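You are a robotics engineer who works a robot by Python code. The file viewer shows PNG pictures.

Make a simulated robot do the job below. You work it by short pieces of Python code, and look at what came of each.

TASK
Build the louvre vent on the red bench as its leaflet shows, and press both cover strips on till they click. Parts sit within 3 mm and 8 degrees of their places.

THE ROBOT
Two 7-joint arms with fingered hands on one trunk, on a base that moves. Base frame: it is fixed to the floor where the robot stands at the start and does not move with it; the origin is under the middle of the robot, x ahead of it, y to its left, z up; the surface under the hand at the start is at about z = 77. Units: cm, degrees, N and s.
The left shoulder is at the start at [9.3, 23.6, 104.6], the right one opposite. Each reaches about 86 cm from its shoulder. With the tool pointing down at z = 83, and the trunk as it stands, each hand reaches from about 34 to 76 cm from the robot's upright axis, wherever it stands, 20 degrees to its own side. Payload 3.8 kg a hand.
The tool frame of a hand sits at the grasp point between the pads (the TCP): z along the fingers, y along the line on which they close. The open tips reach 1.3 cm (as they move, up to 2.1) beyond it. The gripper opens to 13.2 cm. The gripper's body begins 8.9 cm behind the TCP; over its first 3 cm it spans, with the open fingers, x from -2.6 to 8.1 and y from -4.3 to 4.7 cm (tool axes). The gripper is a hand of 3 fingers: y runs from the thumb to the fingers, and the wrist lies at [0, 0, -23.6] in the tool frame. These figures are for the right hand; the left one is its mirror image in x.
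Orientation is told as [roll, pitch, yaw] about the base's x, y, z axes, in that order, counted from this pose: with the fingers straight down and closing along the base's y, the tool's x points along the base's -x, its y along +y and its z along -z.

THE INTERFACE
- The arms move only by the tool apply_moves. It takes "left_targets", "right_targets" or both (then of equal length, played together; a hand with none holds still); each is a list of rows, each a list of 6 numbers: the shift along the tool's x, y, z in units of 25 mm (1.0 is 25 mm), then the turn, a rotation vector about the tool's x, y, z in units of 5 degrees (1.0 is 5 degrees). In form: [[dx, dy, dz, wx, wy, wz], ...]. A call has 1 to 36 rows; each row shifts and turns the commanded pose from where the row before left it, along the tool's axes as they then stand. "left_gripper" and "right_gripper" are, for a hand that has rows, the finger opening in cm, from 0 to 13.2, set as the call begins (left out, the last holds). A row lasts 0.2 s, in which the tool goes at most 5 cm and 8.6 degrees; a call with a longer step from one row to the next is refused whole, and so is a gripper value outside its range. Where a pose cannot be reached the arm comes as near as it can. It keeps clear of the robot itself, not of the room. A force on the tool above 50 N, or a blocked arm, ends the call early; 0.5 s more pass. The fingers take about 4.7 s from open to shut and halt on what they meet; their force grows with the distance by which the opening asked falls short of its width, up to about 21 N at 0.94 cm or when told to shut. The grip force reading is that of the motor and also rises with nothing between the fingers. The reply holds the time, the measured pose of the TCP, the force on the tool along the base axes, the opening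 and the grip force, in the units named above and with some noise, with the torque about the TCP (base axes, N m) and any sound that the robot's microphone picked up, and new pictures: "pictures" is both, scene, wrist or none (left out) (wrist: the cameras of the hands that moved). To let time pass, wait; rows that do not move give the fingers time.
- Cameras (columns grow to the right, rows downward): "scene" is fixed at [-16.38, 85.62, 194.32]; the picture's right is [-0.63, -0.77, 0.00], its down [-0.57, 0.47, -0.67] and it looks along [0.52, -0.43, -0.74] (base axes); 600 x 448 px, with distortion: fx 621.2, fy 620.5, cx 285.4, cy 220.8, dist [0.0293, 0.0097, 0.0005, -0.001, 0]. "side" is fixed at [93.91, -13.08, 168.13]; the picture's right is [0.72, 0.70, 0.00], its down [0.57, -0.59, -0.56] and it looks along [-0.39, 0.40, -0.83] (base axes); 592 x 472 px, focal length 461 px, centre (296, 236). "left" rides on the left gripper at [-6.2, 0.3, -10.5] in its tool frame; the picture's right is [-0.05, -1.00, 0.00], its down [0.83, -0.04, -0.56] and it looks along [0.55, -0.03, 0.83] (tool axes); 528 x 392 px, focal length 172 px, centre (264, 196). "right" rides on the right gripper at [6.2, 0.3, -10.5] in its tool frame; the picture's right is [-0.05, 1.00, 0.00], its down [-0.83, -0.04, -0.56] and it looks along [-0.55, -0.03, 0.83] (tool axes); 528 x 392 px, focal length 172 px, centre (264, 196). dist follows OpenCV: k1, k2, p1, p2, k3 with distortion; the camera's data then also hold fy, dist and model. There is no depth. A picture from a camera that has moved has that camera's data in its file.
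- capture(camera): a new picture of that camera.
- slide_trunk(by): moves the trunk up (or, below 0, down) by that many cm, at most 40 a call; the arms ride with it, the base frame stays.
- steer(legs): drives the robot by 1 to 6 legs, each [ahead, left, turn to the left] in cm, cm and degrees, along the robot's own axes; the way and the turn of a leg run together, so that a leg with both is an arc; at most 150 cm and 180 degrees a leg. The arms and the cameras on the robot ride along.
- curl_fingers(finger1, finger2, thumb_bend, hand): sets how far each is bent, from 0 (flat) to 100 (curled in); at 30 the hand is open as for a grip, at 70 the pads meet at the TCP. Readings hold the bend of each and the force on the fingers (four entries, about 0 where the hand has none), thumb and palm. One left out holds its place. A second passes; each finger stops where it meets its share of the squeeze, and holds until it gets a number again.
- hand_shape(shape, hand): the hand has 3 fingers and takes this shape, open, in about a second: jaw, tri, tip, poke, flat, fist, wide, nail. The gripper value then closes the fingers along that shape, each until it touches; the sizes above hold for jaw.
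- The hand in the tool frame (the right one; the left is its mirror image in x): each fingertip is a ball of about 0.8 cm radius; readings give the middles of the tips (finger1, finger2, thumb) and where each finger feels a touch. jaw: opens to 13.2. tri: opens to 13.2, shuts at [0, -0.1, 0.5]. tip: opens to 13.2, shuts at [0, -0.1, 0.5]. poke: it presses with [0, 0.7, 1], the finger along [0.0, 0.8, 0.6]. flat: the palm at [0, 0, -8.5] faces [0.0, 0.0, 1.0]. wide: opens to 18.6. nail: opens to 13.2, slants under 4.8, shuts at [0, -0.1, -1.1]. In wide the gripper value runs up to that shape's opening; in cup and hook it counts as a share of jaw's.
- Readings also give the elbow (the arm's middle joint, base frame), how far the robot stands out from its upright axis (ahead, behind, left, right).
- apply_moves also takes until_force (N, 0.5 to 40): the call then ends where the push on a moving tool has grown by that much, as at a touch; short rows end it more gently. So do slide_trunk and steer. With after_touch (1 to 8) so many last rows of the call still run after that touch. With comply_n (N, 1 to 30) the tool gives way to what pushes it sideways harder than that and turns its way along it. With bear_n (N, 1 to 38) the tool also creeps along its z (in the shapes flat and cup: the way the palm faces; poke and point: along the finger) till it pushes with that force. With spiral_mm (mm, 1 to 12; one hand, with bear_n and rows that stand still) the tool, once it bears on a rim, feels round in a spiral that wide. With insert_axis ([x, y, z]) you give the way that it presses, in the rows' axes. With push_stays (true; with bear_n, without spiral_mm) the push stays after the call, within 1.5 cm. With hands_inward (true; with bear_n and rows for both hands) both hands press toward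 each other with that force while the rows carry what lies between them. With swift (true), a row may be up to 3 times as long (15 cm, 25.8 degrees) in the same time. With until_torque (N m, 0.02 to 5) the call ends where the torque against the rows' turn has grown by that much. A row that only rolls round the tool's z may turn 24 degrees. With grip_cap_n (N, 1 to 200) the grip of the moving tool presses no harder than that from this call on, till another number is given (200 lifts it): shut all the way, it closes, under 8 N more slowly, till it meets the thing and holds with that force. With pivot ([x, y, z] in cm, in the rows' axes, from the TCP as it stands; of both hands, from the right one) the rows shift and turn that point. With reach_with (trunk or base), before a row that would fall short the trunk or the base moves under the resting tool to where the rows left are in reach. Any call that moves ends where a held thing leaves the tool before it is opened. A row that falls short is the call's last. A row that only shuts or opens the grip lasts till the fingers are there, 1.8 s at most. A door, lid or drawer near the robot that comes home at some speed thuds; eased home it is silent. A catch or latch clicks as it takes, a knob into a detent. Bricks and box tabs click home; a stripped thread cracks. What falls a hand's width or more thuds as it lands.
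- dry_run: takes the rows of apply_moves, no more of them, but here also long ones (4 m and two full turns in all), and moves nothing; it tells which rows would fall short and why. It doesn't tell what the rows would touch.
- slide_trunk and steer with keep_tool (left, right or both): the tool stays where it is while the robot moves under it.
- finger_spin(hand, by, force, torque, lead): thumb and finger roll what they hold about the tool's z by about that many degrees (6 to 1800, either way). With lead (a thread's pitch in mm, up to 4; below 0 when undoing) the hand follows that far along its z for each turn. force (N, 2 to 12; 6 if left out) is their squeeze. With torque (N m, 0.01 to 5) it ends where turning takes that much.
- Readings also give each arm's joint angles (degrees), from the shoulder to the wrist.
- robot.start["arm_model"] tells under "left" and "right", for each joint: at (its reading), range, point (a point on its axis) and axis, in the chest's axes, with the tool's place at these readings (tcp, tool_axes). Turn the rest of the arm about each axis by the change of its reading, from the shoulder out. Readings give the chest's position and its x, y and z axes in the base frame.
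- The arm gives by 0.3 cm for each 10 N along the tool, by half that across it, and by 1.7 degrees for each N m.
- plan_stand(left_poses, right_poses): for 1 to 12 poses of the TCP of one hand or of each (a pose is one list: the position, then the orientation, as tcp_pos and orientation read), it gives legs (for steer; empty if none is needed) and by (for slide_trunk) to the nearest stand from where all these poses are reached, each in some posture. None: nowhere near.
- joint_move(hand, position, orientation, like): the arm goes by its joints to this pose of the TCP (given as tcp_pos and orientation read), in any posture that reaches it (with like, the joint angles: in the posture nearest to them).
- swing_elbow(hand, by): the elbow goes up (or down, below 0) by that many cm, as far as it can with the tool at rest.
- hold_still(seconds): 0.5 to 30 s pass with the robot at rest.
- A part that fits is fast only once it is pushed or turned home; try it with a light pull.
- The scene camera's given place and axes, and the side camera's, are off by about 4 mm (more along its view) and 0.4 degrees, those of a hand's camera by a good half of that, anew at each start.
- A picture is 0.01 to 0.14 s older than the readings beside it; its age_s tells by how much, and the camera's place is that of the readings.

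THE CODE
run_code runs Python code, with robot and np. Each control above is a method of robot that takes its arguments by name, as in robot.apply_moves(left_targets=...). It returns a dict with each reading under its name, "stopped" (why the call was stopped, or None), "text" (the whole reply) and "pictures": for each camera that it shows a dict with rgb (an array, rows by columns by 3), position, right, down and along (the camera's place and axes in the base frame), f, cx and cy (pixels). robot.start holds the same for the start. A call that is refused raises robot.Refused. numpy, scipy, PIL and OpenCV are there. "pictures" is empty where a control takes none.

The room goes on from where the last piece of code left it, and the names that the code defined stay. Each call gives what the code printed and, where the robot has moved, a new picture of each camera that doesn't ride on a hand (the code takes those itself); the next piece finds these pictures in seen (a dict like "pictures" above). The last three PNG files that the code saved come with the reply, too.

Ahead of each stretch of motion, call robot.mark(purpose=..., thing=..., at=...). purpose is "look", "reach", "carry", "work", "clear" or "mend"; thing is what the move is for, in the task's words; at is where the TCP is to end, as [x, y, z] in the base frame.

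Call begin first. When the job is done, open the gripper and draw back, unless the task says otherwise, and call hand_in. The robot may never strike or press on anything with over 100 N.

Request:
begin()

```text
The code runs in /workdir/runs/start0.
time_s: 0.0
left_tcp_pos: [46.92, 37.6, 100.36]
left_orientation: [-0.1, 0.0, 0.0]
left_wrist_force: [0.5, 0.2, -0.9]
left_ft_torque: [0.0, -0.03, 0.01]
left_grip_width: 13.17
left_grip_force: 0.0
left_shape: jaw
left_bend: [30.0, 30.0, 30.0]
left_finger forces: [0.0, 0.0, 0.0, 0.1, 0.1, 0.1]
left_fingertips: [[-1.22, 7.34, 0.51], [1.15, 7.35, 0.44], [0.05, -7.55, 0.39]]
left_joint angles: [97.1, 91.4, -36.3, 99.6, -76.1, 115.2, -52.0]
left_elbow: [24.2, 51.57, 110.41]
right_tcp_pos: [43.89, -0.75, 100.16]
right_orientation: [-0.1, -0.2, 0.0]
right_wrist_force: [0.3, -0.9, -0.2]
right_ft_torque: [-0.02, -0.02, -0.01]
right_grip_width: 13.18
right_grip_force: 0.1
right_shape: jaw
right_bend: [30.0, 30.0, 30.0]
right_finger forces: [0.1, 0.0, 0.0, 0.1, 0.0, 0.0]
right_fingertips: [[1.23, 7.36, 0.46], [-1.17, 7.41, 0.51], [0.02, -7.58, 0.36]]
right_joint angles: [122.1, 38.9, -49.9, 98.0, 101.6, -115.2, 0.2]
right_elbow: [41.26, -27.24, 110.62]
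trunk travel left (down, up): [-34.8, 13.4]
robot x, y, heading: [0.08, -0.08, -0.0]
stands out: [55.7, 28.0, 58.5, 34.0]
chest position: [4.7, -0.07, 104.71]
chest axes: [[0.8723, 0.0, -0.4889], [0.0, 1.0, 0.0], [0.4889, 0.0, 0.8723]]
at 0 s; pictures: scene, side
```

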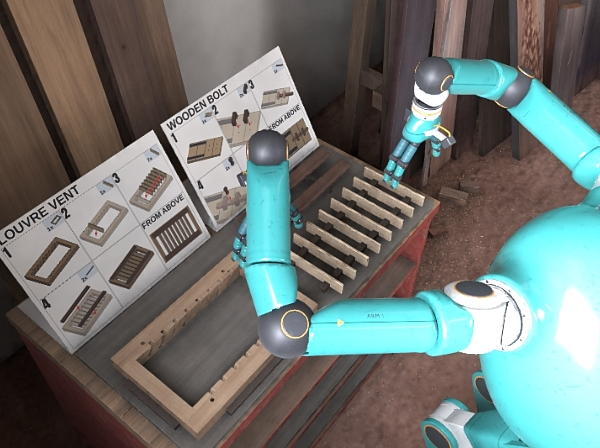

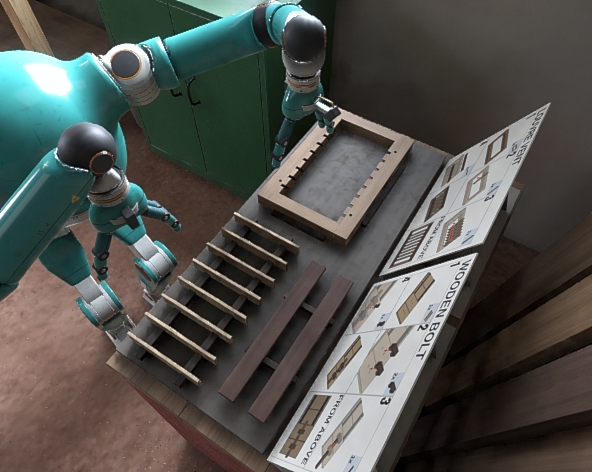

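```python
from PIL import Image
import cv2
print(robot.start.keys())
P={}
for c in ['scene','side','left','right']:
    r=robot.capture(camera=c)
    p=r['pictures'][c]; P[c]=p
    print(c,{k:v for k,v in p.items() if k!='rgb'})
def up(img,box,s,name):
    x0,y0,x1,y1=box
    im=Image.fromarray(img[y0:y1,x0:x1]).resize((int((x1-x0)*s),int((y1-y0)*s)),Image.LANCZOS); im.save(name)
up(P['scene']['rgb'],(0,120,220,360),5,'a.png')
up(P['left']['rgb'],(0,0,528,392),2,'b.png')
up(P['right']['rgb'],(0,0,528,392),2,'c.png')
print(robot.start['arm_model'])
```

```text
dict_keys(['stopped', 'text', 'time_s', 'left_tcp_pos', 'left_orientation', 'left_wrist_force', 'left_ft_torque', 'left_grip_width', 'left_grip_force', 'left_shape', 'left_bend', 'left_finger forces', 'left_fingertips', 'left_joint angles', 'left_elbow', 'right_tcp_pos', 'right_orientation', 'right_wrist_force', 'right_ft_torque', 'right_grip_width', 'right_grip_force', 'right_shape', 'right_bend', 'right_finger forces', 'right_fingertips', 'right_joint angles', 'right_elbow', 'trunk travel left (down, up)', 'robot x, y, heading', 'stands out', 'chest position', 'chest axes', 'pictures', 'arm_model'])
scene {'position': array([-16.38,  85.62, 194.32]), 'right': array([-0.6332, -0.774 ,  0.    ]), 'down': array([-0.5719,  0.4679, -0.6738]), 'along': array([ 0.5215, -0.4267, -0.7389]), 'f': 621.2, 'cx': 285.4, 'cy': 220.8, 'fy': 620.5, 'dist': array([ 0.0293,  0.0097,  0.0005, -0.001 ,  0.    ]), 'model': 'radial', 'age_s': 0.022}
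side {'position': array([ 93.91, -13.08, 168.13]), 'right': array([0.7187, 0.6953, 0.    ]), 'down': array([ 0.575 , -0.5944, -0.5622]), 'along': array([-0.3909,  0.4041, -0.827 ]), 'f': 460.8, 'cx': 296.0, 'cy': 236.0, 'age_s': 0.017}
left {'position': array([ 53.17,  37.86, 110.6 ]), 'right': array([ 5.210e-02, -9.986e-01, -7.000e-04]), 'down': array([-0.831 , -0.0437,  0.5546]), 'along': array([-0.5539, -0.0283, -0.8321]), 'f': 171.6, 'cx': 264.0, 'cy': 196.0, 'age_s': 0.039}
right {'position': array([ 37.66,  -0.34, 110.69]), 'right': array([ 5.270e-02,  9.986e-01, -5.000e-04]), 'down': array([ 0.8289, -0.0434,  0.5578]), 'along': array([ 0.557 , -0.0298, -0.83  ]), 'f': 171.6, 'cx': 264.0, 'cy': 196.0, 'age_s': 0.03}
{'left': {'at': [97.12, 91.37, -36.34, 99.58, -76.07, 115.16, -52.0], 'range': [[-66.0, 170.0], [-23.0, 147.0], [-147.0, 147.0], [2.0, 144.0], [-164.0, 164.0], [-115.0, 115.0], [-172.0, 172.0]], 'point': [[2.0, 17.39, 0.0], [4.02, 23.61, 2.19], [6.64, 32.41, 5.25], [14.12, 51.71, 14.72], [19.09, 48.85, 22.88], [27.47, 37.58, 37.44], [30.16, 37.58, 32.65]], 'axis': [[0.0, -0.9553, -0.2955], [-0.124, -0.2932, 0.948], [-0.2705, -0.9092, -0.3166], [0.8425, -0.0644, -0.5349], [-0.4144, 0.5571, -0.7197], [0.537, 0.7881, 0.3008], [-0.4889, 0.0002, 0.8723]], 'slides': [False, False, False, False, False, False, False], 'tcp': [39.03, 37.57, 16.83], 'tool_axes': [[-0.8723, -0.0002, -0.4889], [-0.0001, 1.0, -0.0003], [0.4889, -0.0002, -0.8723]]}, 'right': {'at': [122.15, 38.89, -49.94, 98.0, 101.58, -115.17, 0.2], 'range': [[-66.0, 170.0], [-23.0, 147.0], [-147.0, 147.0], [2.0, 144.0], [-164.0, 164.0], [-115.0, 115.0], [-172.0, 172.0]], 'point': [[2.0, -17.39, 0.0], [3.73, -23.37, 2.99], [11.34, -25.37, 8.61], [28.78, -27.43, 23.08], [29.03, -19.05, 28.48], [24.76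, -0.74, 35.95], [27.46, -0.74, 31.16]], 'axis': [[0.0, -0.9553, 0.2955], [0.5321, -0.2502, -0.8089], [0.7867, -0.2072, 0.5816], [-0.6088, -0.4172, 0.6748], [-0.2113, 0.9051, 0.369], [0.8713, 0.0034, 0.4907], [0.4907, 0.0, -0.8713]], 'slides': [False, False, False, False, False, False, False], 'tcp': [36.36, -0.74, 15.36], 'tool_axes': [[-0.8713, 0.0001, -0.4907], [0.0001, 1.0, 0.0], [0.4907, 0.0, -0.8713]]}}
at 0 s; pictures: a.png, b.png, c.png
```

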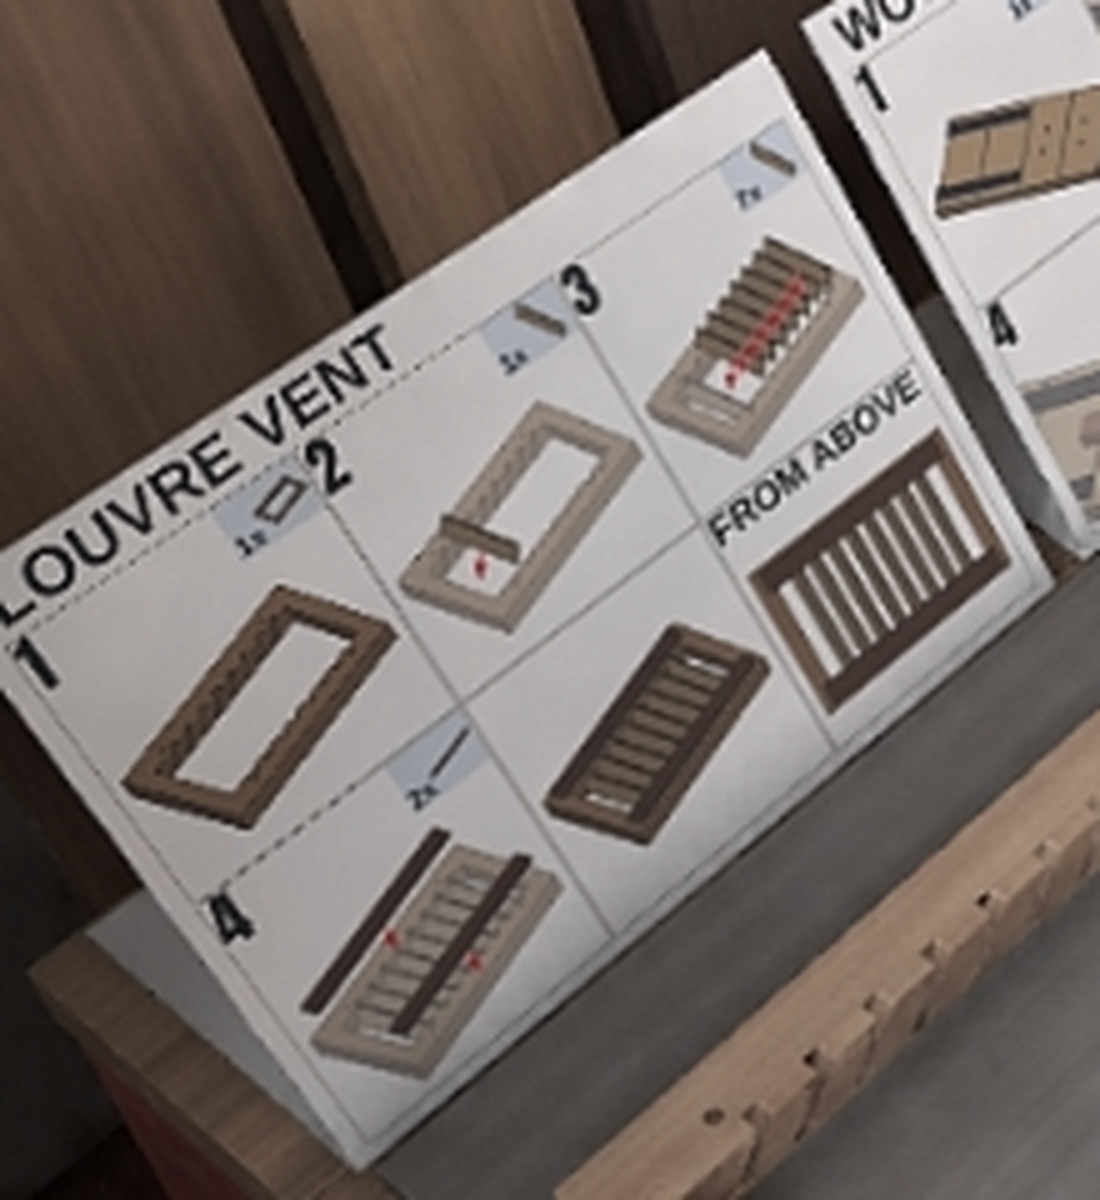

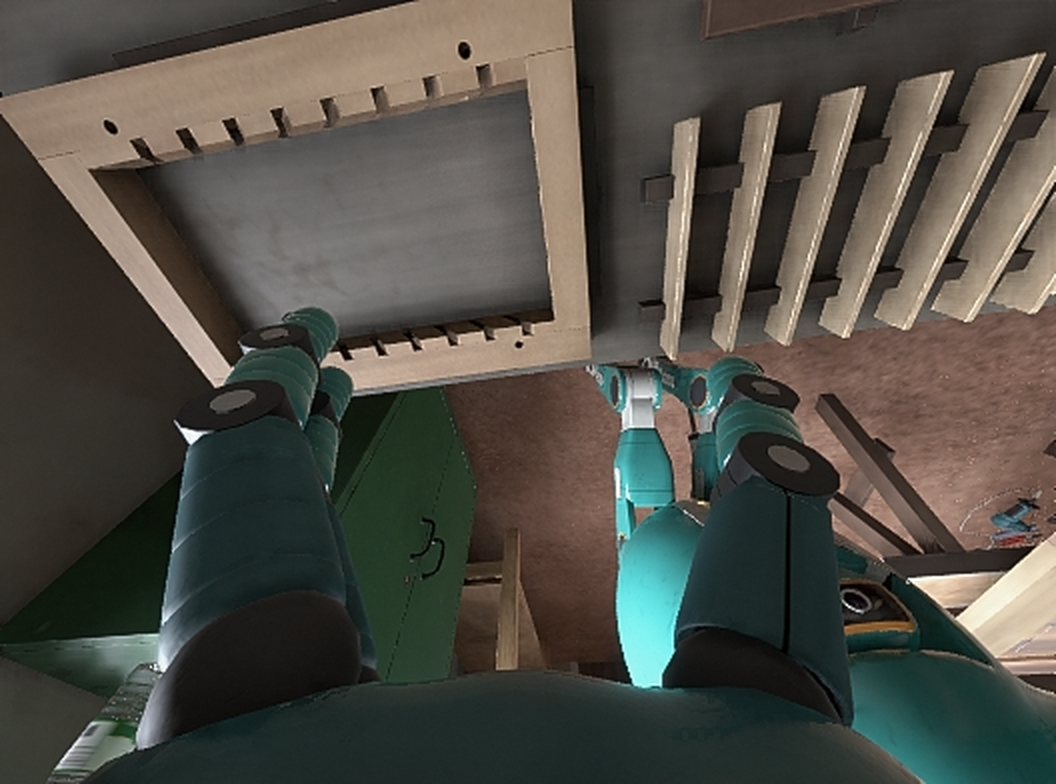

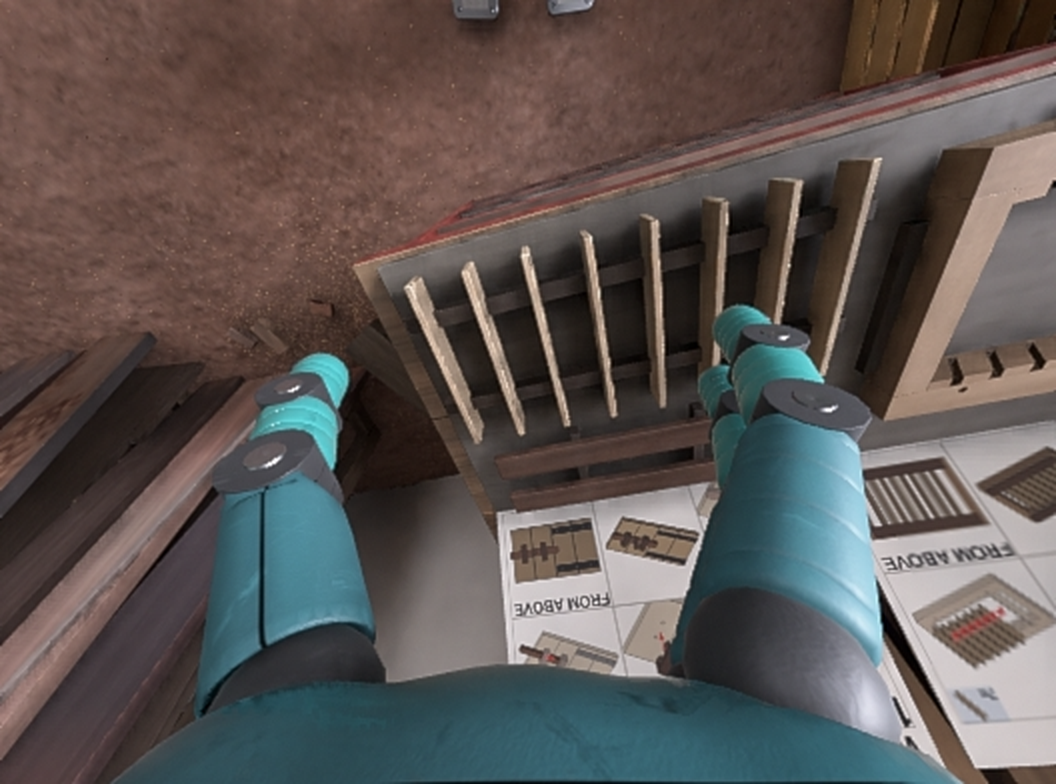

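```python
def avg(c,n=8):
    ims=[];
    for i in range(n):
        p=robot.capture(camera=c)['pictures'][c]; ims.append(p['rgb'].astype(float))
    p=dict(p); p['rgb']=np.clip(np.mean(ims,0),0,255).astype(np.uint8); return p
for c in ['scene','side','left','right']: P[c]=avg(c)
P0=dict(P)
up(P['side']['rgb'],(240,90,440,260),6,'a.png')
up(P['side']['rgb'],(100,190,380,450),4.5,'b.png')
up(P['scene']['rgb'],(90,230,330,448),5,'c.png')
print(robot.capture(camera='side')['time_s'] if 'time_s' in robot.capture(camera='side') else robot.capture(camera='side').keys())
```

```text
dict_keys(['stopped', 'text', 'taken', 'pictures'])
at 0 s; pictures: a.png, b.png, c.png
```

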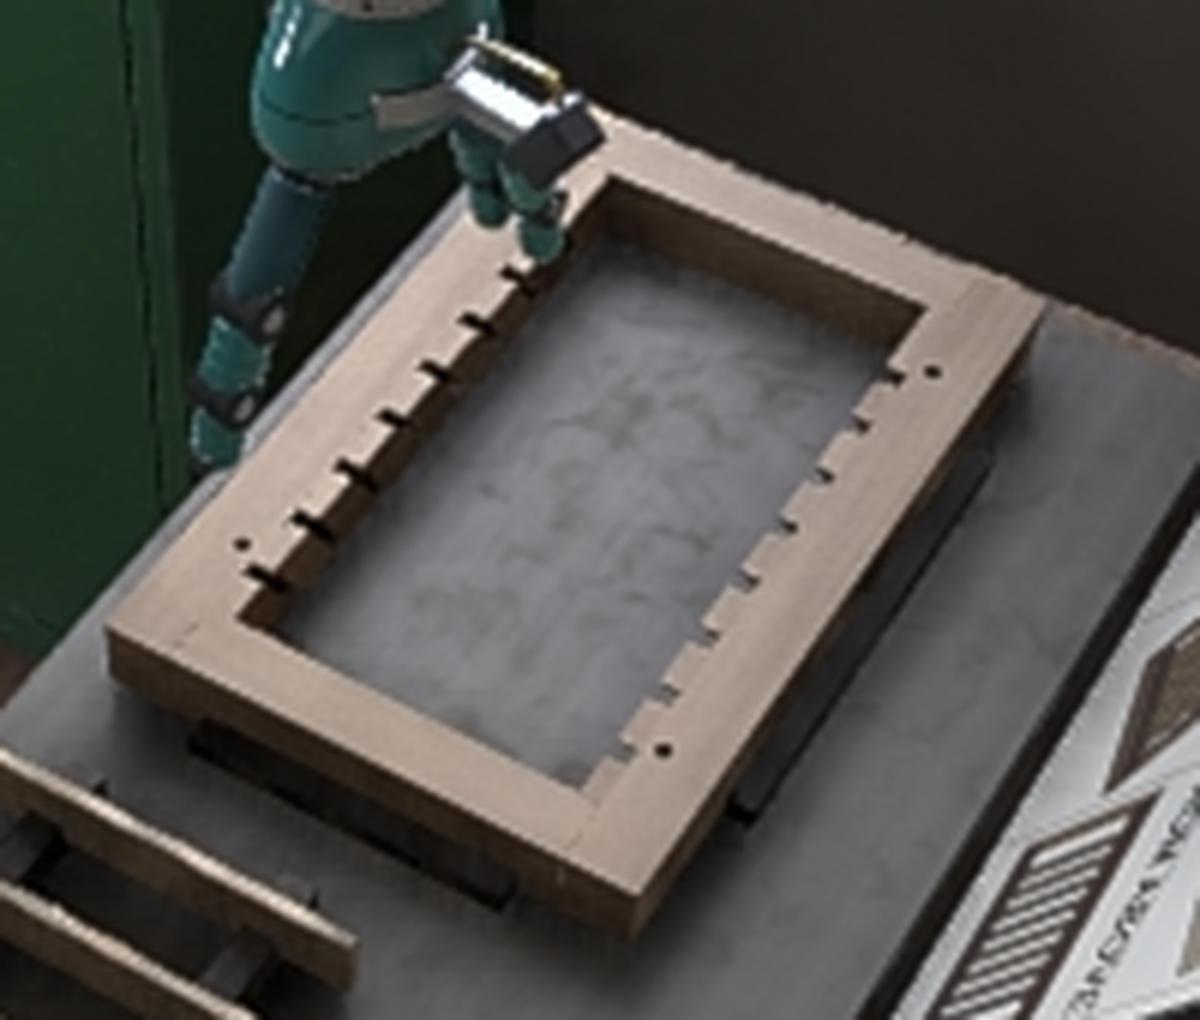

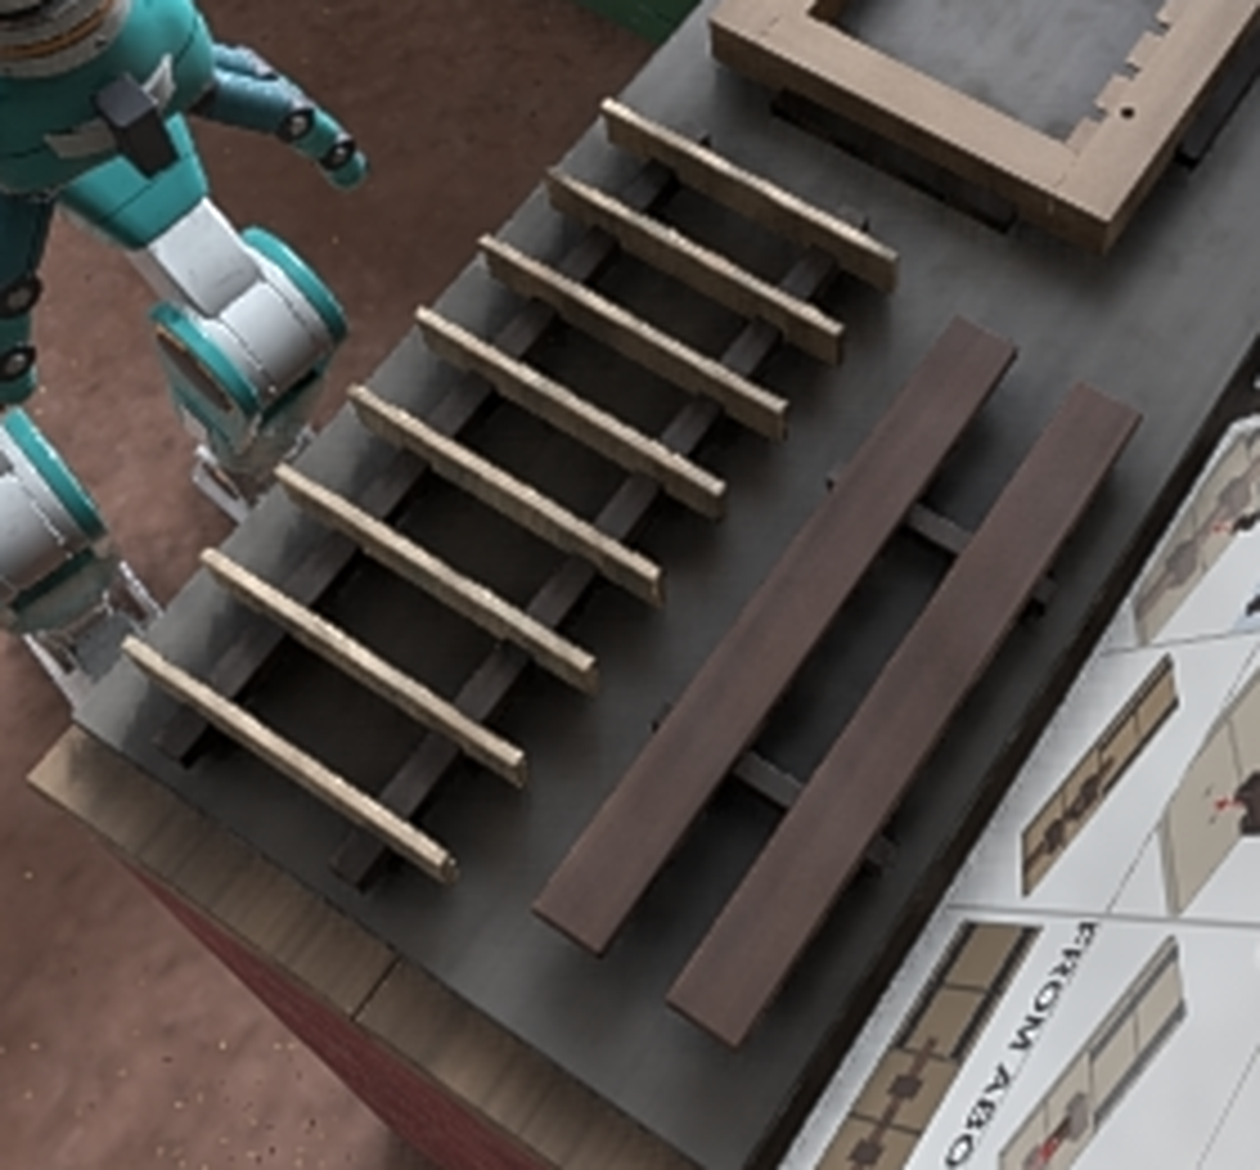

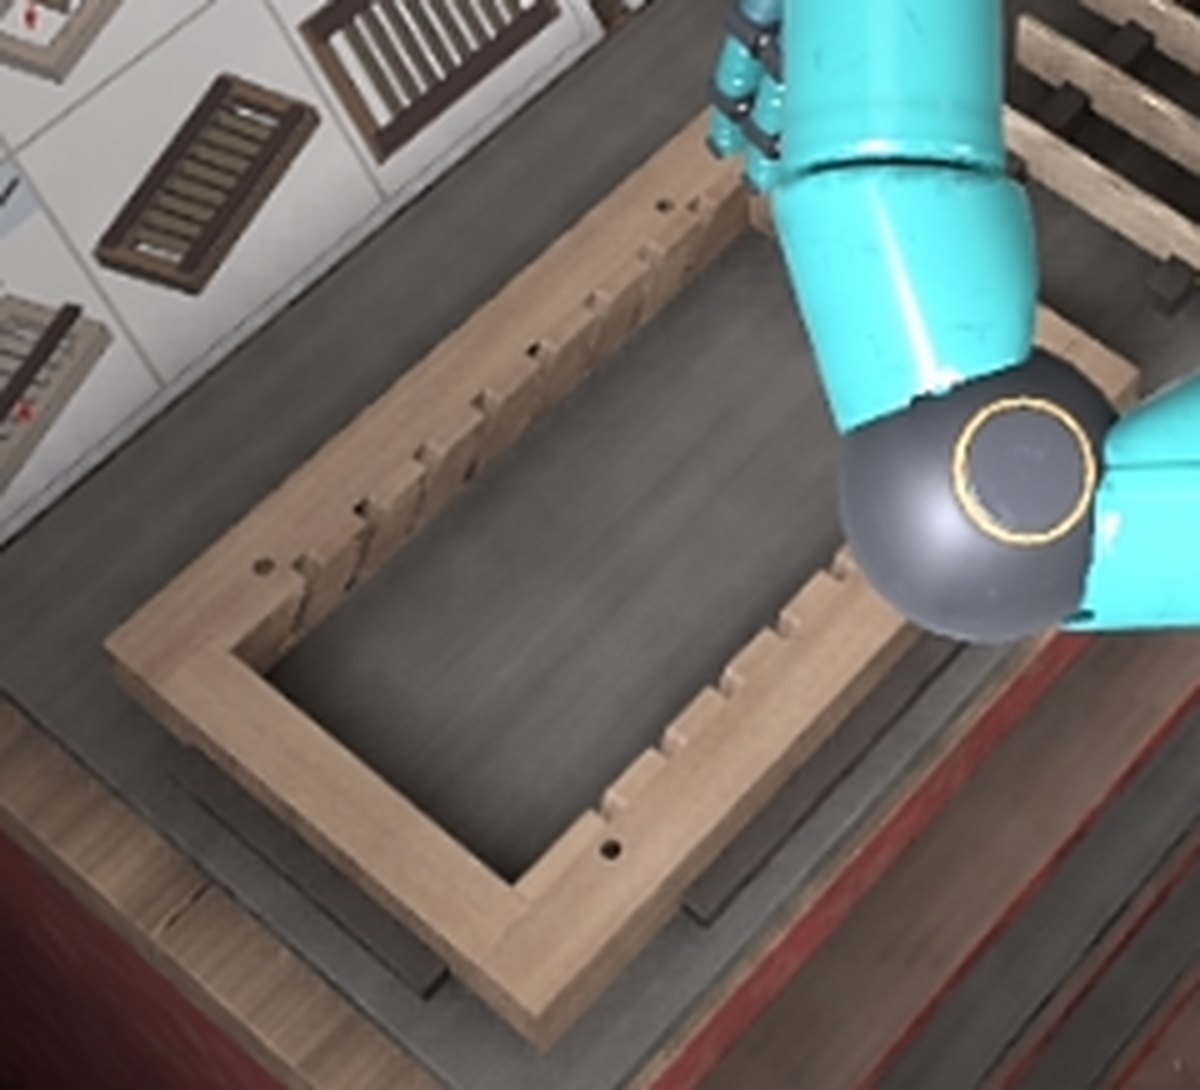

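```python
up(P['left']['rgb'],(0,0,160,110),8,'a.png')
up(P['left']['rgb'],(150,0,310,110),8,'b.png')
up(P['left']['rgb'],(140,120,310,210),8,'c.png')
```

```text
at 0 s; pictures: a.png, b.png, c.png
```

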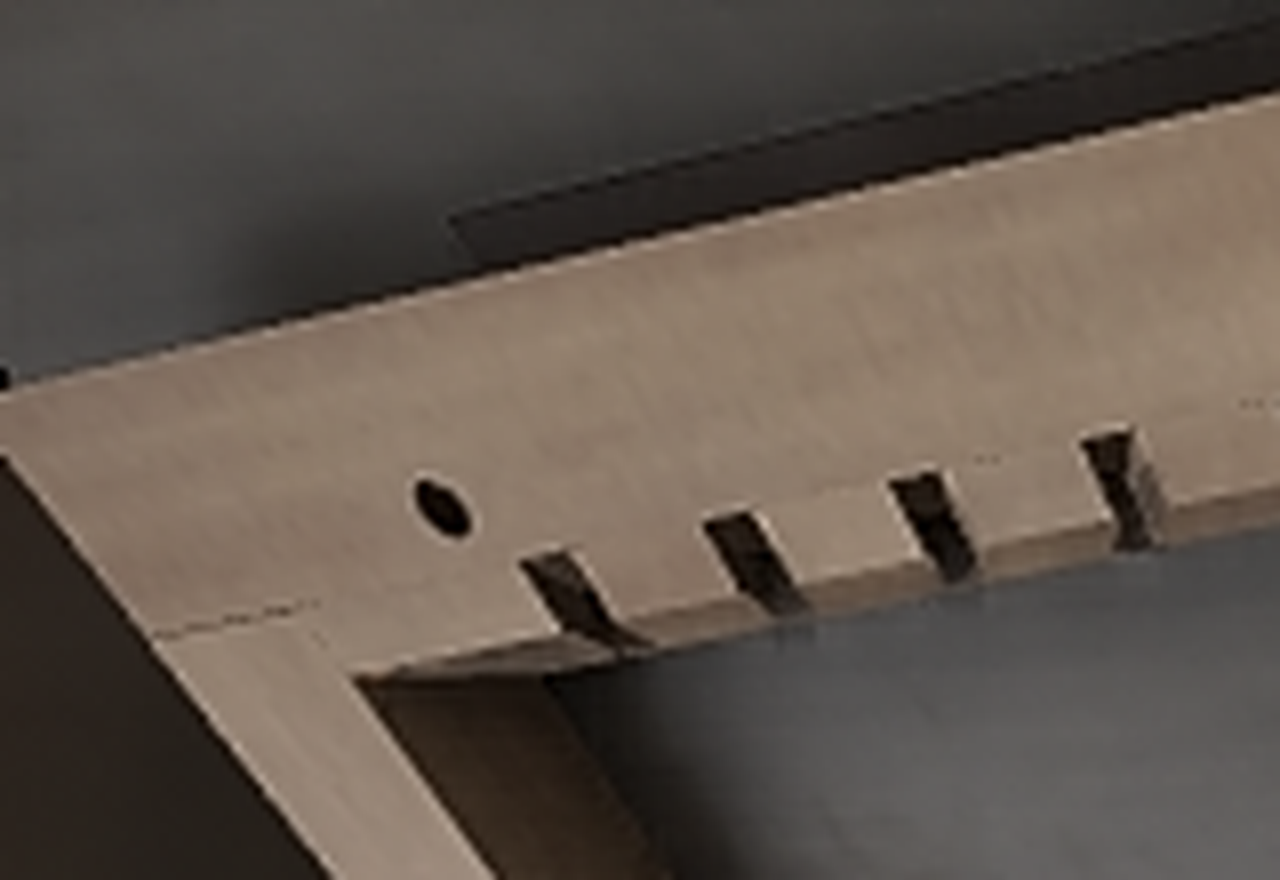

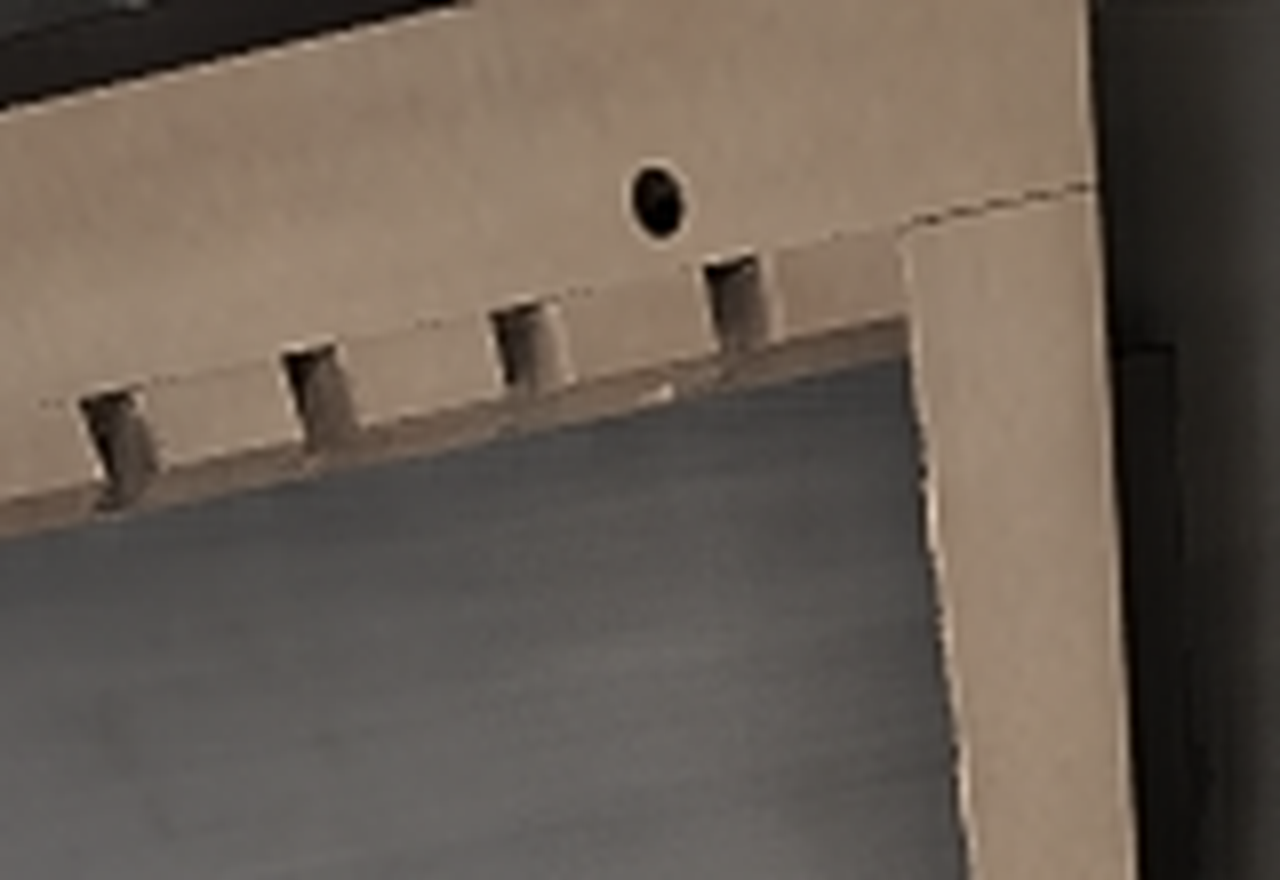

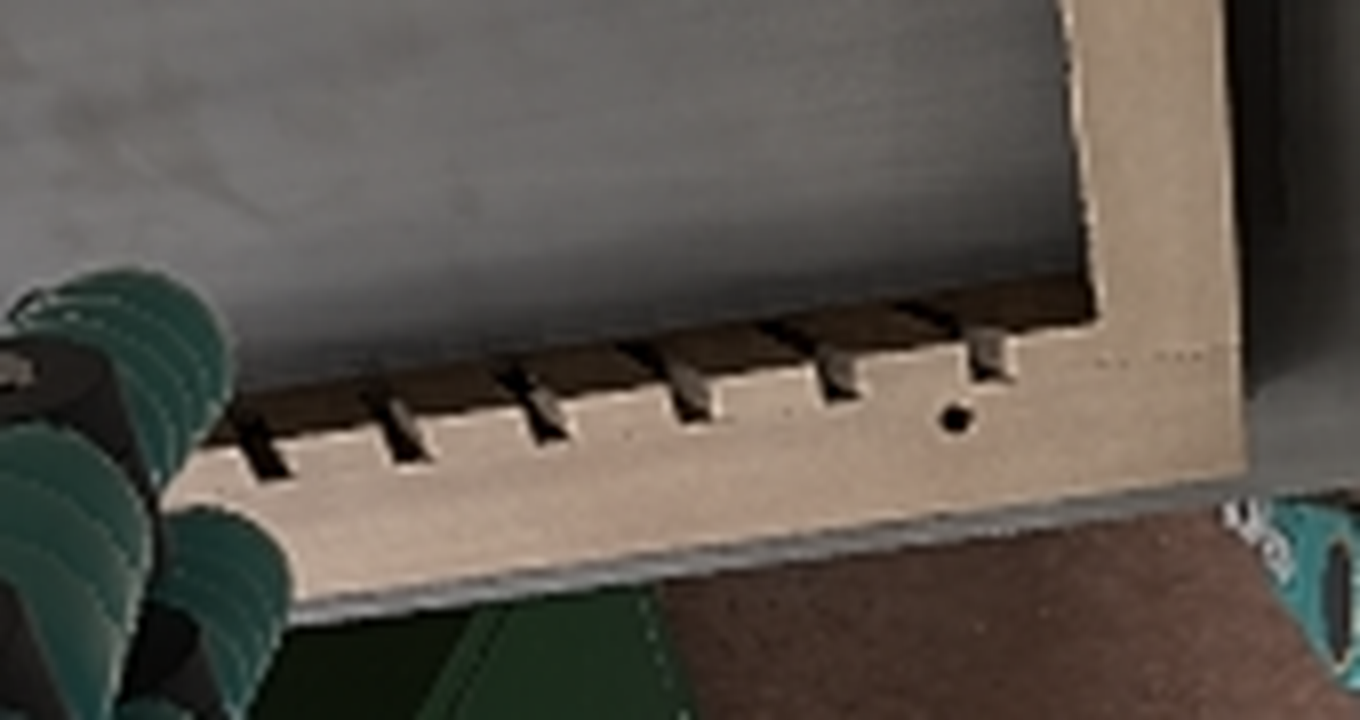

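```python
from scipy.spatial.transform import Rotation as Rot
from scipy.optimize import least_squares
np.set_printoptions(precision=3,suppress=True,linewidth=160)
def camR(p):
    M=np.array([p['right'],p['down'],p['along']],float)
    U,S,Vt=np.linalg.svd(M); return U@Vt
def proj(p,X):
    X=np.asarray(X,float); q=(X-p['position'])@camR(p).T
    x=q[...,0]/q[...,2]; y=q[...,1]/q[...,2]
    if 'dist' in p:
        k1,k2,p1,p2,k3=p['dist']; r2=x*x+y*y; k=1+k1*r2+k2*r2*r2+k3*r2**3
        x,y=x*k+2*p1*x*y+p2*(r2+2*x*x), y*k+p1*(r2+2*y*y)+2*p2*x*y
    return np.stack([p['f']*x+p['cx'],p.get('fy',p['f'])*y+p['cy']],-1)
def ray(p,uv):
    x=(uv[0]-p['cx'])/p['f']; y=(uv[1]-p['cy'])/p.get('fy',p['f'])
    if 'dist' in p:
        x,y=cv2.undistortPoints(np.array([[[x,y]]]),np.eye(3),np.array(p['dist']))[0,0]
    d=np.array([x,y,1])@camR(p); return d/np.linalg.norm(d)
def onz(p,uv,z):
    d=ray(p,uv); return p['position']+d*(z-p['position'][2])/d[2]
def tri(obs):
    A=np.zeros((3,3));b=np.zeros(3)
    for p,uv in obs:
        d=ray(p,uv);M=np.eye(3)-np.outer(d,d);A+=M;b+=M@p['position']
    X=np.linalg.solve(A,b)
    f=lambda X:np.concatenate([proj(p,X)-uv for p,uv in obs])
    s=least_squares(f,X); return s.x,s.fun
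OBS={
'H1':{'left':(55.25,63.5),'side':(395.3,152),'scene':(142.8,343.4)},
'H2':{'left':(232.1,25.25),'side':(350.5,215),'scene':(222.8,271),'right':(481,194)},
'H4':{'left':(259.5,172.4),'side':(280.2,180.7)},
'O_nr':{'left':(140+1246/8,120+469/8),'side':(240+106/6,90+626/6)},
'O_fl':{'side':(240+1046/6,90+300/6),'scene':(90+103/5,230+644/5)},
'I_fl':{'left':(353/8,679/8),'side':(240+928/6,90+307/6),'scene':(90+229/5,230+650/5)},
'I_nl':{'side':(240+611/6,90+173/6),'scene':(90+513/5,230+885/5)},
'I_nr':{'left':(140+1096/8,120+320/8),'side':(240+237/6,90+617/6)},
}
for k,o in OBS.items():
    print(k,*tri([(P[c],np.array(uv)) for c,uv in o.items()]))
up(P['right']['rgb'],(190,70,450,260),5,'a.png')
up(P['right']['rgb'],(408,50,528,220),7,'b.png')
up(P['left']['rgb'],(310,0,528,190),6,'c.png')
```

```text
H1 [53.795 65.129 82.535] [-1.011 -0.834  0.401  0.364  3.321  2.009]
H2 [58.645 41.855 82.321] [ 0.882 -1.04   0.867  0.805  2.28   3.184  1.466  0.675]
H4 [39.321 37.962 82.27 ] [0.085 0.485 0.523 0.411]
O_nr [38.402 31.178 82.226] [0.035 0.353 0.331 0.313]
O_fl [55.067 72.107 83.   ] [ 1.898 -0.408  1.448  0.493]
I_fl [51.328 68.141 82.517] [-1.205 -0.943  0.444  0.467  3.565  2.103]
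I_nl [36.15  65.115 82.884] [ 1.679 -0.235  1.175  0.225]
I_nr [41.978 35.032 82.474] [0.072 0.299 0.359 0.241]
at 0 s; pictures: a.png, b.png, c.png
```

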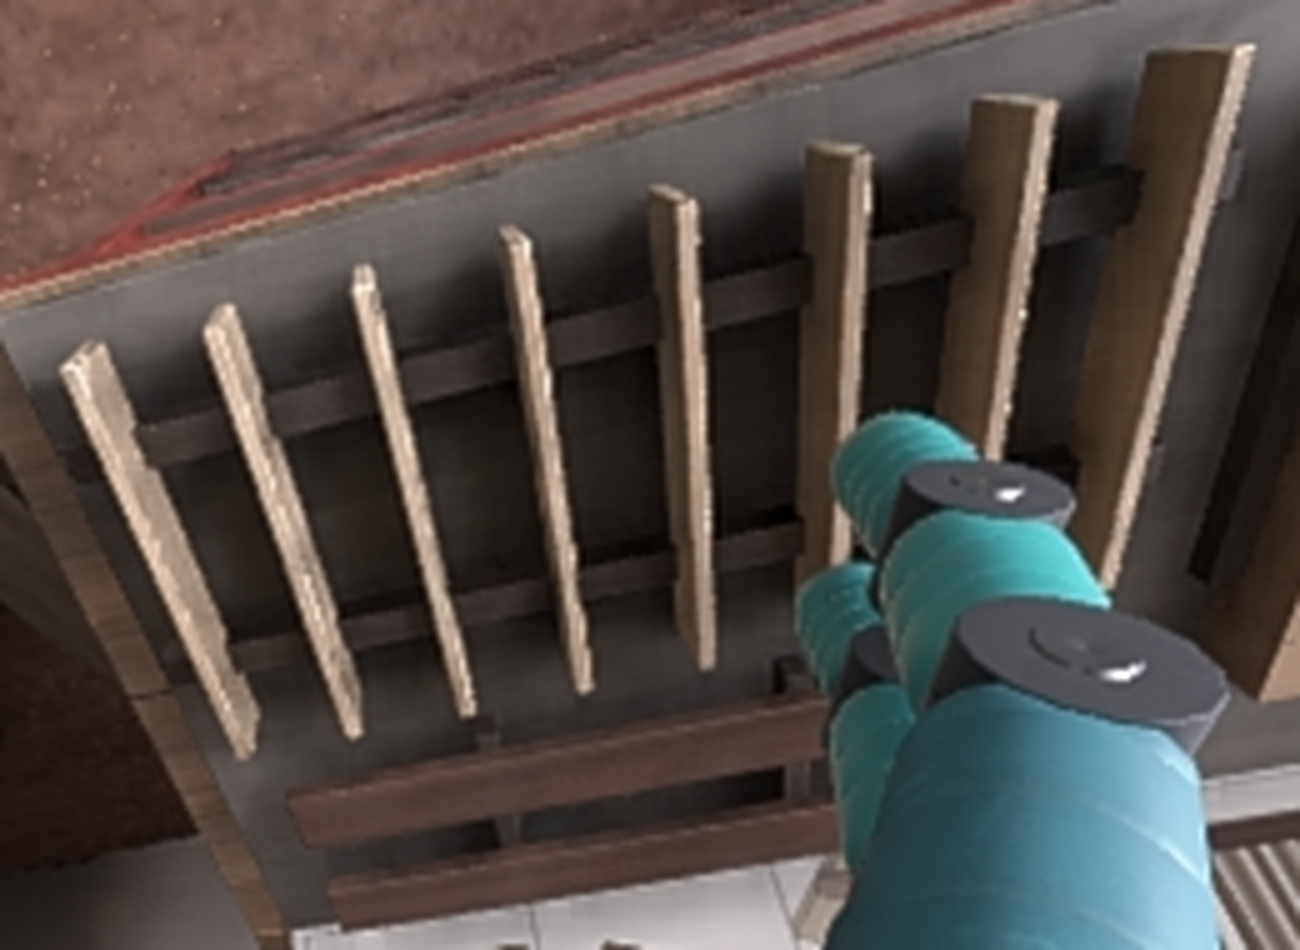

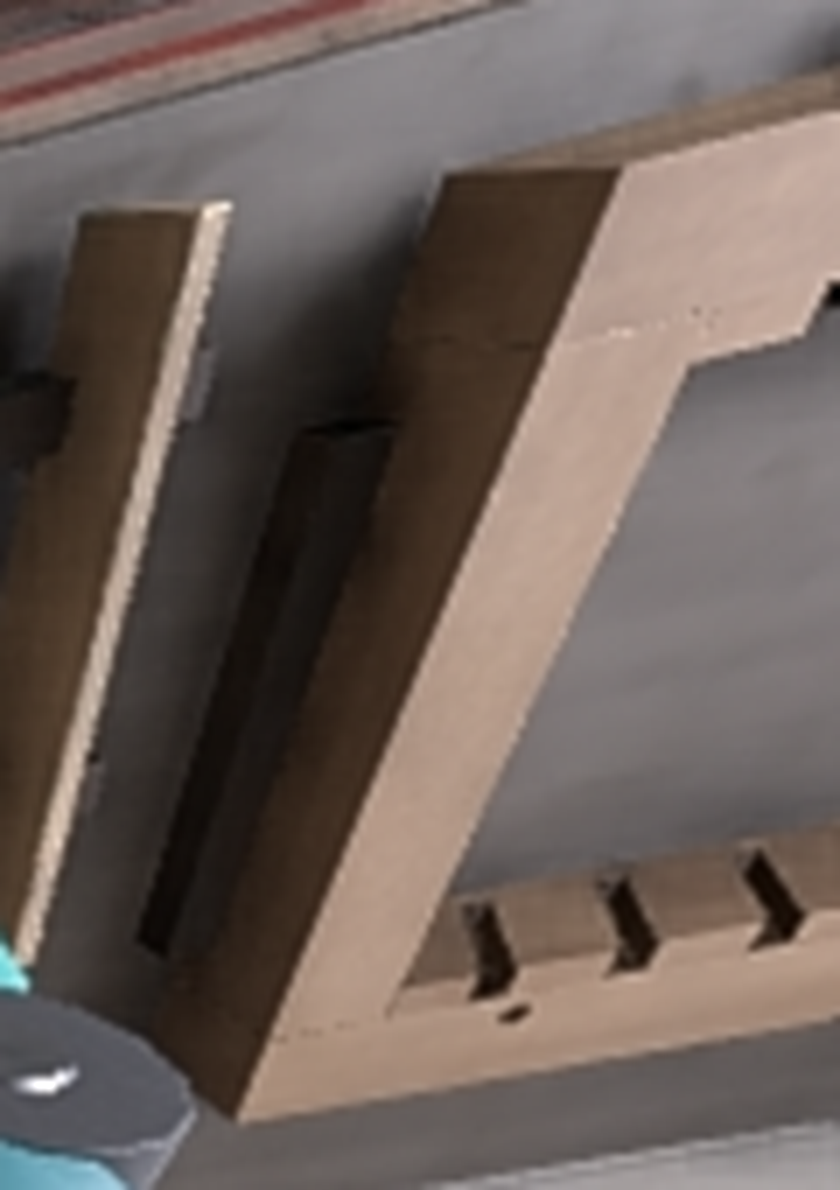

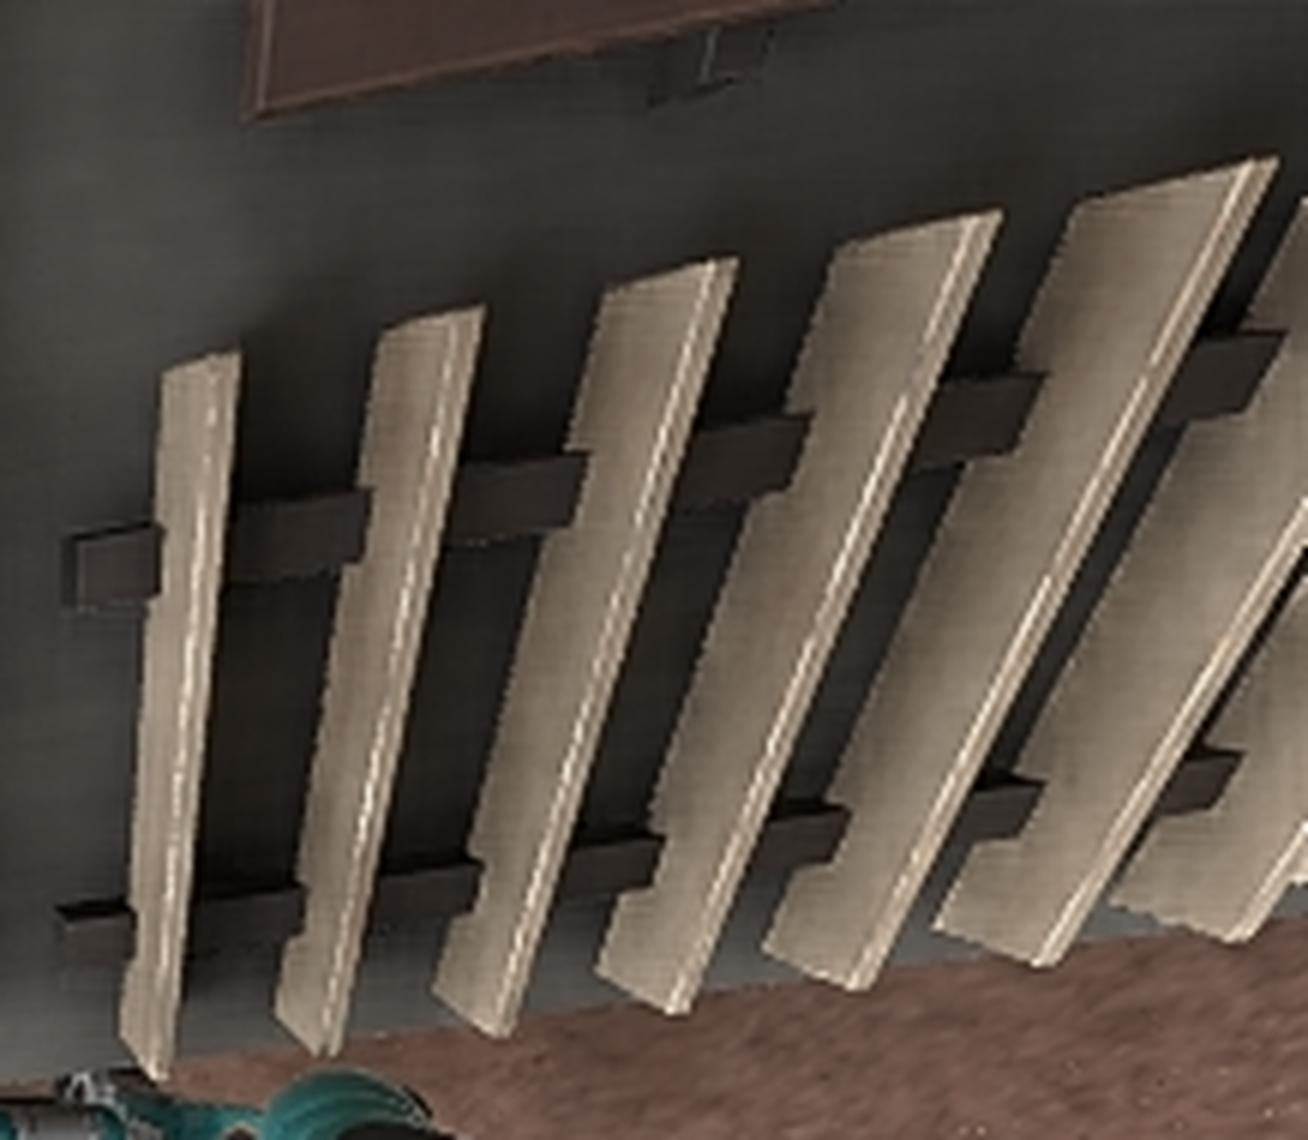

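```python
def cp(x0,y0,s): return lambda X,Y:(x0+X/s,y0+Y/s)
R7=cp(408,50,7);R5=cp(190,70,5);L6=cp(310,0,6);S45=cp(100,190,4.5);S6=cp(240,90,6);C5=cp(90,230,5)
OBS['H2']['right']=R7(514,1014); OBS['H3']={'scene':(212.2,399.8)}
OBS['O_nr']['right']=R7(620,166);OBS['O_nr']['scene']=C5(1138,368);OBS['I_nr']['right']=R7(690,367)
OBS['I_fr']={'right':R7(400,987),'left':(263.75,39.5),'side':S6(580,790)}
OBS['O_fr']={'right':R7(237,1122),'side':S6(638,897)}
OBS['O_nl']={'scene':C5(537,1018)}
OBS['B_nr']={'right':R7(445,174)}
def add(k,c,uv): OBS.setdefault(k,{})[c]=uv
for i,q in enumerate([(1243,47),(1047,101),(860,153),(686,200),(520,240),(364,287),(215,325),(73,370)]): add(f'sn{i}','right',R5(*q))
for i,q in enumerate([(708,668),(585,692),(467,715),(352,738),(243,758)]): add(f'sf{i+3}','right',R5(*q))
for i,q in enumerate([(226,353),(470,307),(724,260),(986,212),(1263,159)]): add(f'sf{i}','left',L6(*q))
for i,q in enumerate([(160,1078),(327,1055),(503,1036),(680,1014),(862,991),(1047,966),(1240,941)]): add(f'sn{i}','left',L6(*q))
for i,q in enumerate([(606,103),(548,172),(482,240),(419,312),(352,390),(279,470),(206,555),(127,645)]): add(f'sn{i}','side',S45(*q))
for i,q in enumerate([(897,259),(843,330),(785,405),(724,487),(660,572),(594,662),(522,759),(450,863)]): add(f'sf{i}','side',S45(*q))
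M0=dict(cx=46.6,cy=51.5,yaw=11.5,zt=82.4,W=12.1,L=18.3,w=7.8,l=15.2,hu=9.85,hv=11.9,zb=78,ru=0,rv=-25,rp=5,sl=9,sz=82)
def B2W(m,q):
    q=np.asarray(q,float);a=np.radians(m['yaw']);c,s=np.cos(a),np.sin(a)
    return np.stack([m['cx']+c*q[...,0]-s*q[...,1],m['cy']+s*q[...,0]+c*q[...,1],q[...,2]],-1)
def W2B(m,X):
    X=np.asarray(X,float);a=np.radians(m['yaw']);c,s=np.cos(a),np.sin(a);dx=X[...,0]-m['cx'];dy=X[...,1]-m['cy']
    return np.stack([c*dx+s*dy,-s*dx+c*dy,X[...,2]],-1)
def pt(m,k):
    if k[0]=='H': su,sv={'1':(1,1),'2':(1,-1),'3':(-1,1),'4':(-1,-1)}[k[1]]; return [su*m['hu'],sv*m['hv'],m['zt']]
    if k[0] in 'OIB':
        su=1 if k[2]=='f' else -1; sv=1 if k[3]=='l' else -1
        return [su*m['w'],sv*m['l'],m['zt']] if k[0]=='I' else [su*m['W'],sv*m['L'],m['zt'] if k[0]=='O' else m['zb']]
    if k[0]=='s': return [m['ru']+(1 if k[1]=='f' else -1)*m['sl'],m['rv']-int(k[2])*m['rp'],m['sz']]
def fix(p,e):
    q=dict(p);R=camR(p);q['position']=p['position']+e[:3]@R
    R2=Rot.from_rotvec(np.radians(e[3:6])).as_matrix()@R
    q['right'],q['down'],q['along']=R2; return q
cams=['scene','side','left','right']
SIG={'scene':np.array([.3,.3,.5,.3,.3,.3]),'side':np.array([.3,.3,.5,.3,.3,.3]),'left':np.array([.15,.15,.2,.17,.17,.17]),'right':np.array([.15,.15,.2,.17,.17,.17])}
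keys=list(M0)
def res(x):
    m=dict(zip(keys,x));E={c:x[len(keys)+6*i:len(keys)+6*i+6] for i,c in enumerate(cams)}
    Q={c:fix(P0[c],E[c]) for c in cams};r=[]
    for k,o in OBS.items():
        for c,uv in o.items(): r+=list((proj(Q[c],B2W(m,pt(m,k)))-uv)/0.4)
    for c in cams: r+=list(E[c]/SIG[c])
    return np.array(r)
s=least_squares(res,np.r_[list(M0.values()),np.zeros(24)],loss='soft_l1')
M=dict(zip(keys,s.x));E={c:s.x[len(keys)+6*i:len(keys)+6*i+6] for i,c in enumerate(cams)}
sd=np.sqrt(np.diag(np.linalg.inv(s.jac.T@s.jac)))
for k,d in zip(keys,sd):print(k,round(M[k],3),round(d,3))
print(E,np.std(s.fun))
Q={c:fix(P0[c],E[c]) for c in cams}
def rect(p,o,a,b,ra,rb,s=40,m=None,grid=1,gain=1):
    m=m or M
    A=np.arange(ra[0],ra[1],np.sign(ra[1]-ra[0])/s);Bv=np.arange(rb[0],rb[1],np.sign(rb[1]-rb[0])/s)
    G=np.array(o)+A[None,:,None]*np.array(a)+Bv[:,None,None]*np.array(b)
    uv=(proj(p,B2W(m,G))-0.5).astype(np.float32)
    im=cv2.remap(p['rgb'],uv[...,0],uv[...,1],cv2.INTER_CUBIC)
    im=np.clip(im*float(gain),0,255).astype(np.uint8)
    if grid:
        for t in np.arange(np.ceil(min(ra)),max(ra),grid):
            x=int(round(abs(t-ra[0])*s));cv2.line(im,(x,0),(x,8),(255,255,0),1);cv2.putText(im,f'{t:g}',(x-8,20),0,0.35,(255,255,0),1)
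            for t2 in np.arange(np.ceil(min(rb)),max(rb),grid):
                y=int(round(abs(t2-rb[0])*s));cv2.circle(im,(x,y),1,(0,255,0),-1)
        for t in np.arange(np.ceil(min(rb)),max(rb),grid):
            y=int(round(abs(t-rb[0])*s));cv2.putText(im,f'{t:g}',(0,y+4),0,0.35,(255,255,0),1)
    return im
def sv(im,n): Image.fromarray(im).save(n)
sv(np.vstack([rect(Q[c],[u,0,0],[0,1,0],[0,0,1],(17,-17),(83.5,77),40,gain=g) for c,u,g in [('scene',M['w'],1.5),('right',M['w'],1.5),('left',-M['w'],2.5),('side',-M['w'],2.5)]]),'a.png')
sv(np.vstack([rect(Q[c],[0,0,M['zt']],[0,1,0],[1,0,0],(17,-17),r,40) for c,r in [('left',(12.5,6.5)),('left',(-6.5,-12.5)),('side',(12.5,6.5)),('side',(-6.5,-12.5))]]),'b.png')
```

```text
cx 46.632 0.142
cy 51.845 0.153
yaw 11.61 0.122
zt 82.118 0.184
W 12.185 0.05
L 18.499 0.07
w 7.946 0.037
l 15.487 0.063
hu 9.803 0.042
hv 12.015 0.051
zb 78.729 0.202
ru -4.529 0.037
rv -26.018 0.095
rp 5.01 0.018
sl 8.948 0.032
sz 82.22 0.172
{'scene': array([-0.011,  0.053,  0.082,  0.353, -0.145,  0.058]), 'side': array([-0.003,  0.194, -0.132, -0.012, -0.099, -0.199]), 'left': array([-0.006,  0.036,  0.042, -0.203,  0.17 ,  0.002]), 'right': array([ 0.022,  0.029, -0.025, -0.15 , -0.091,  0.14 ])} 0.7396235129858315
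at 0 s; pictures: a.png, b.png
```

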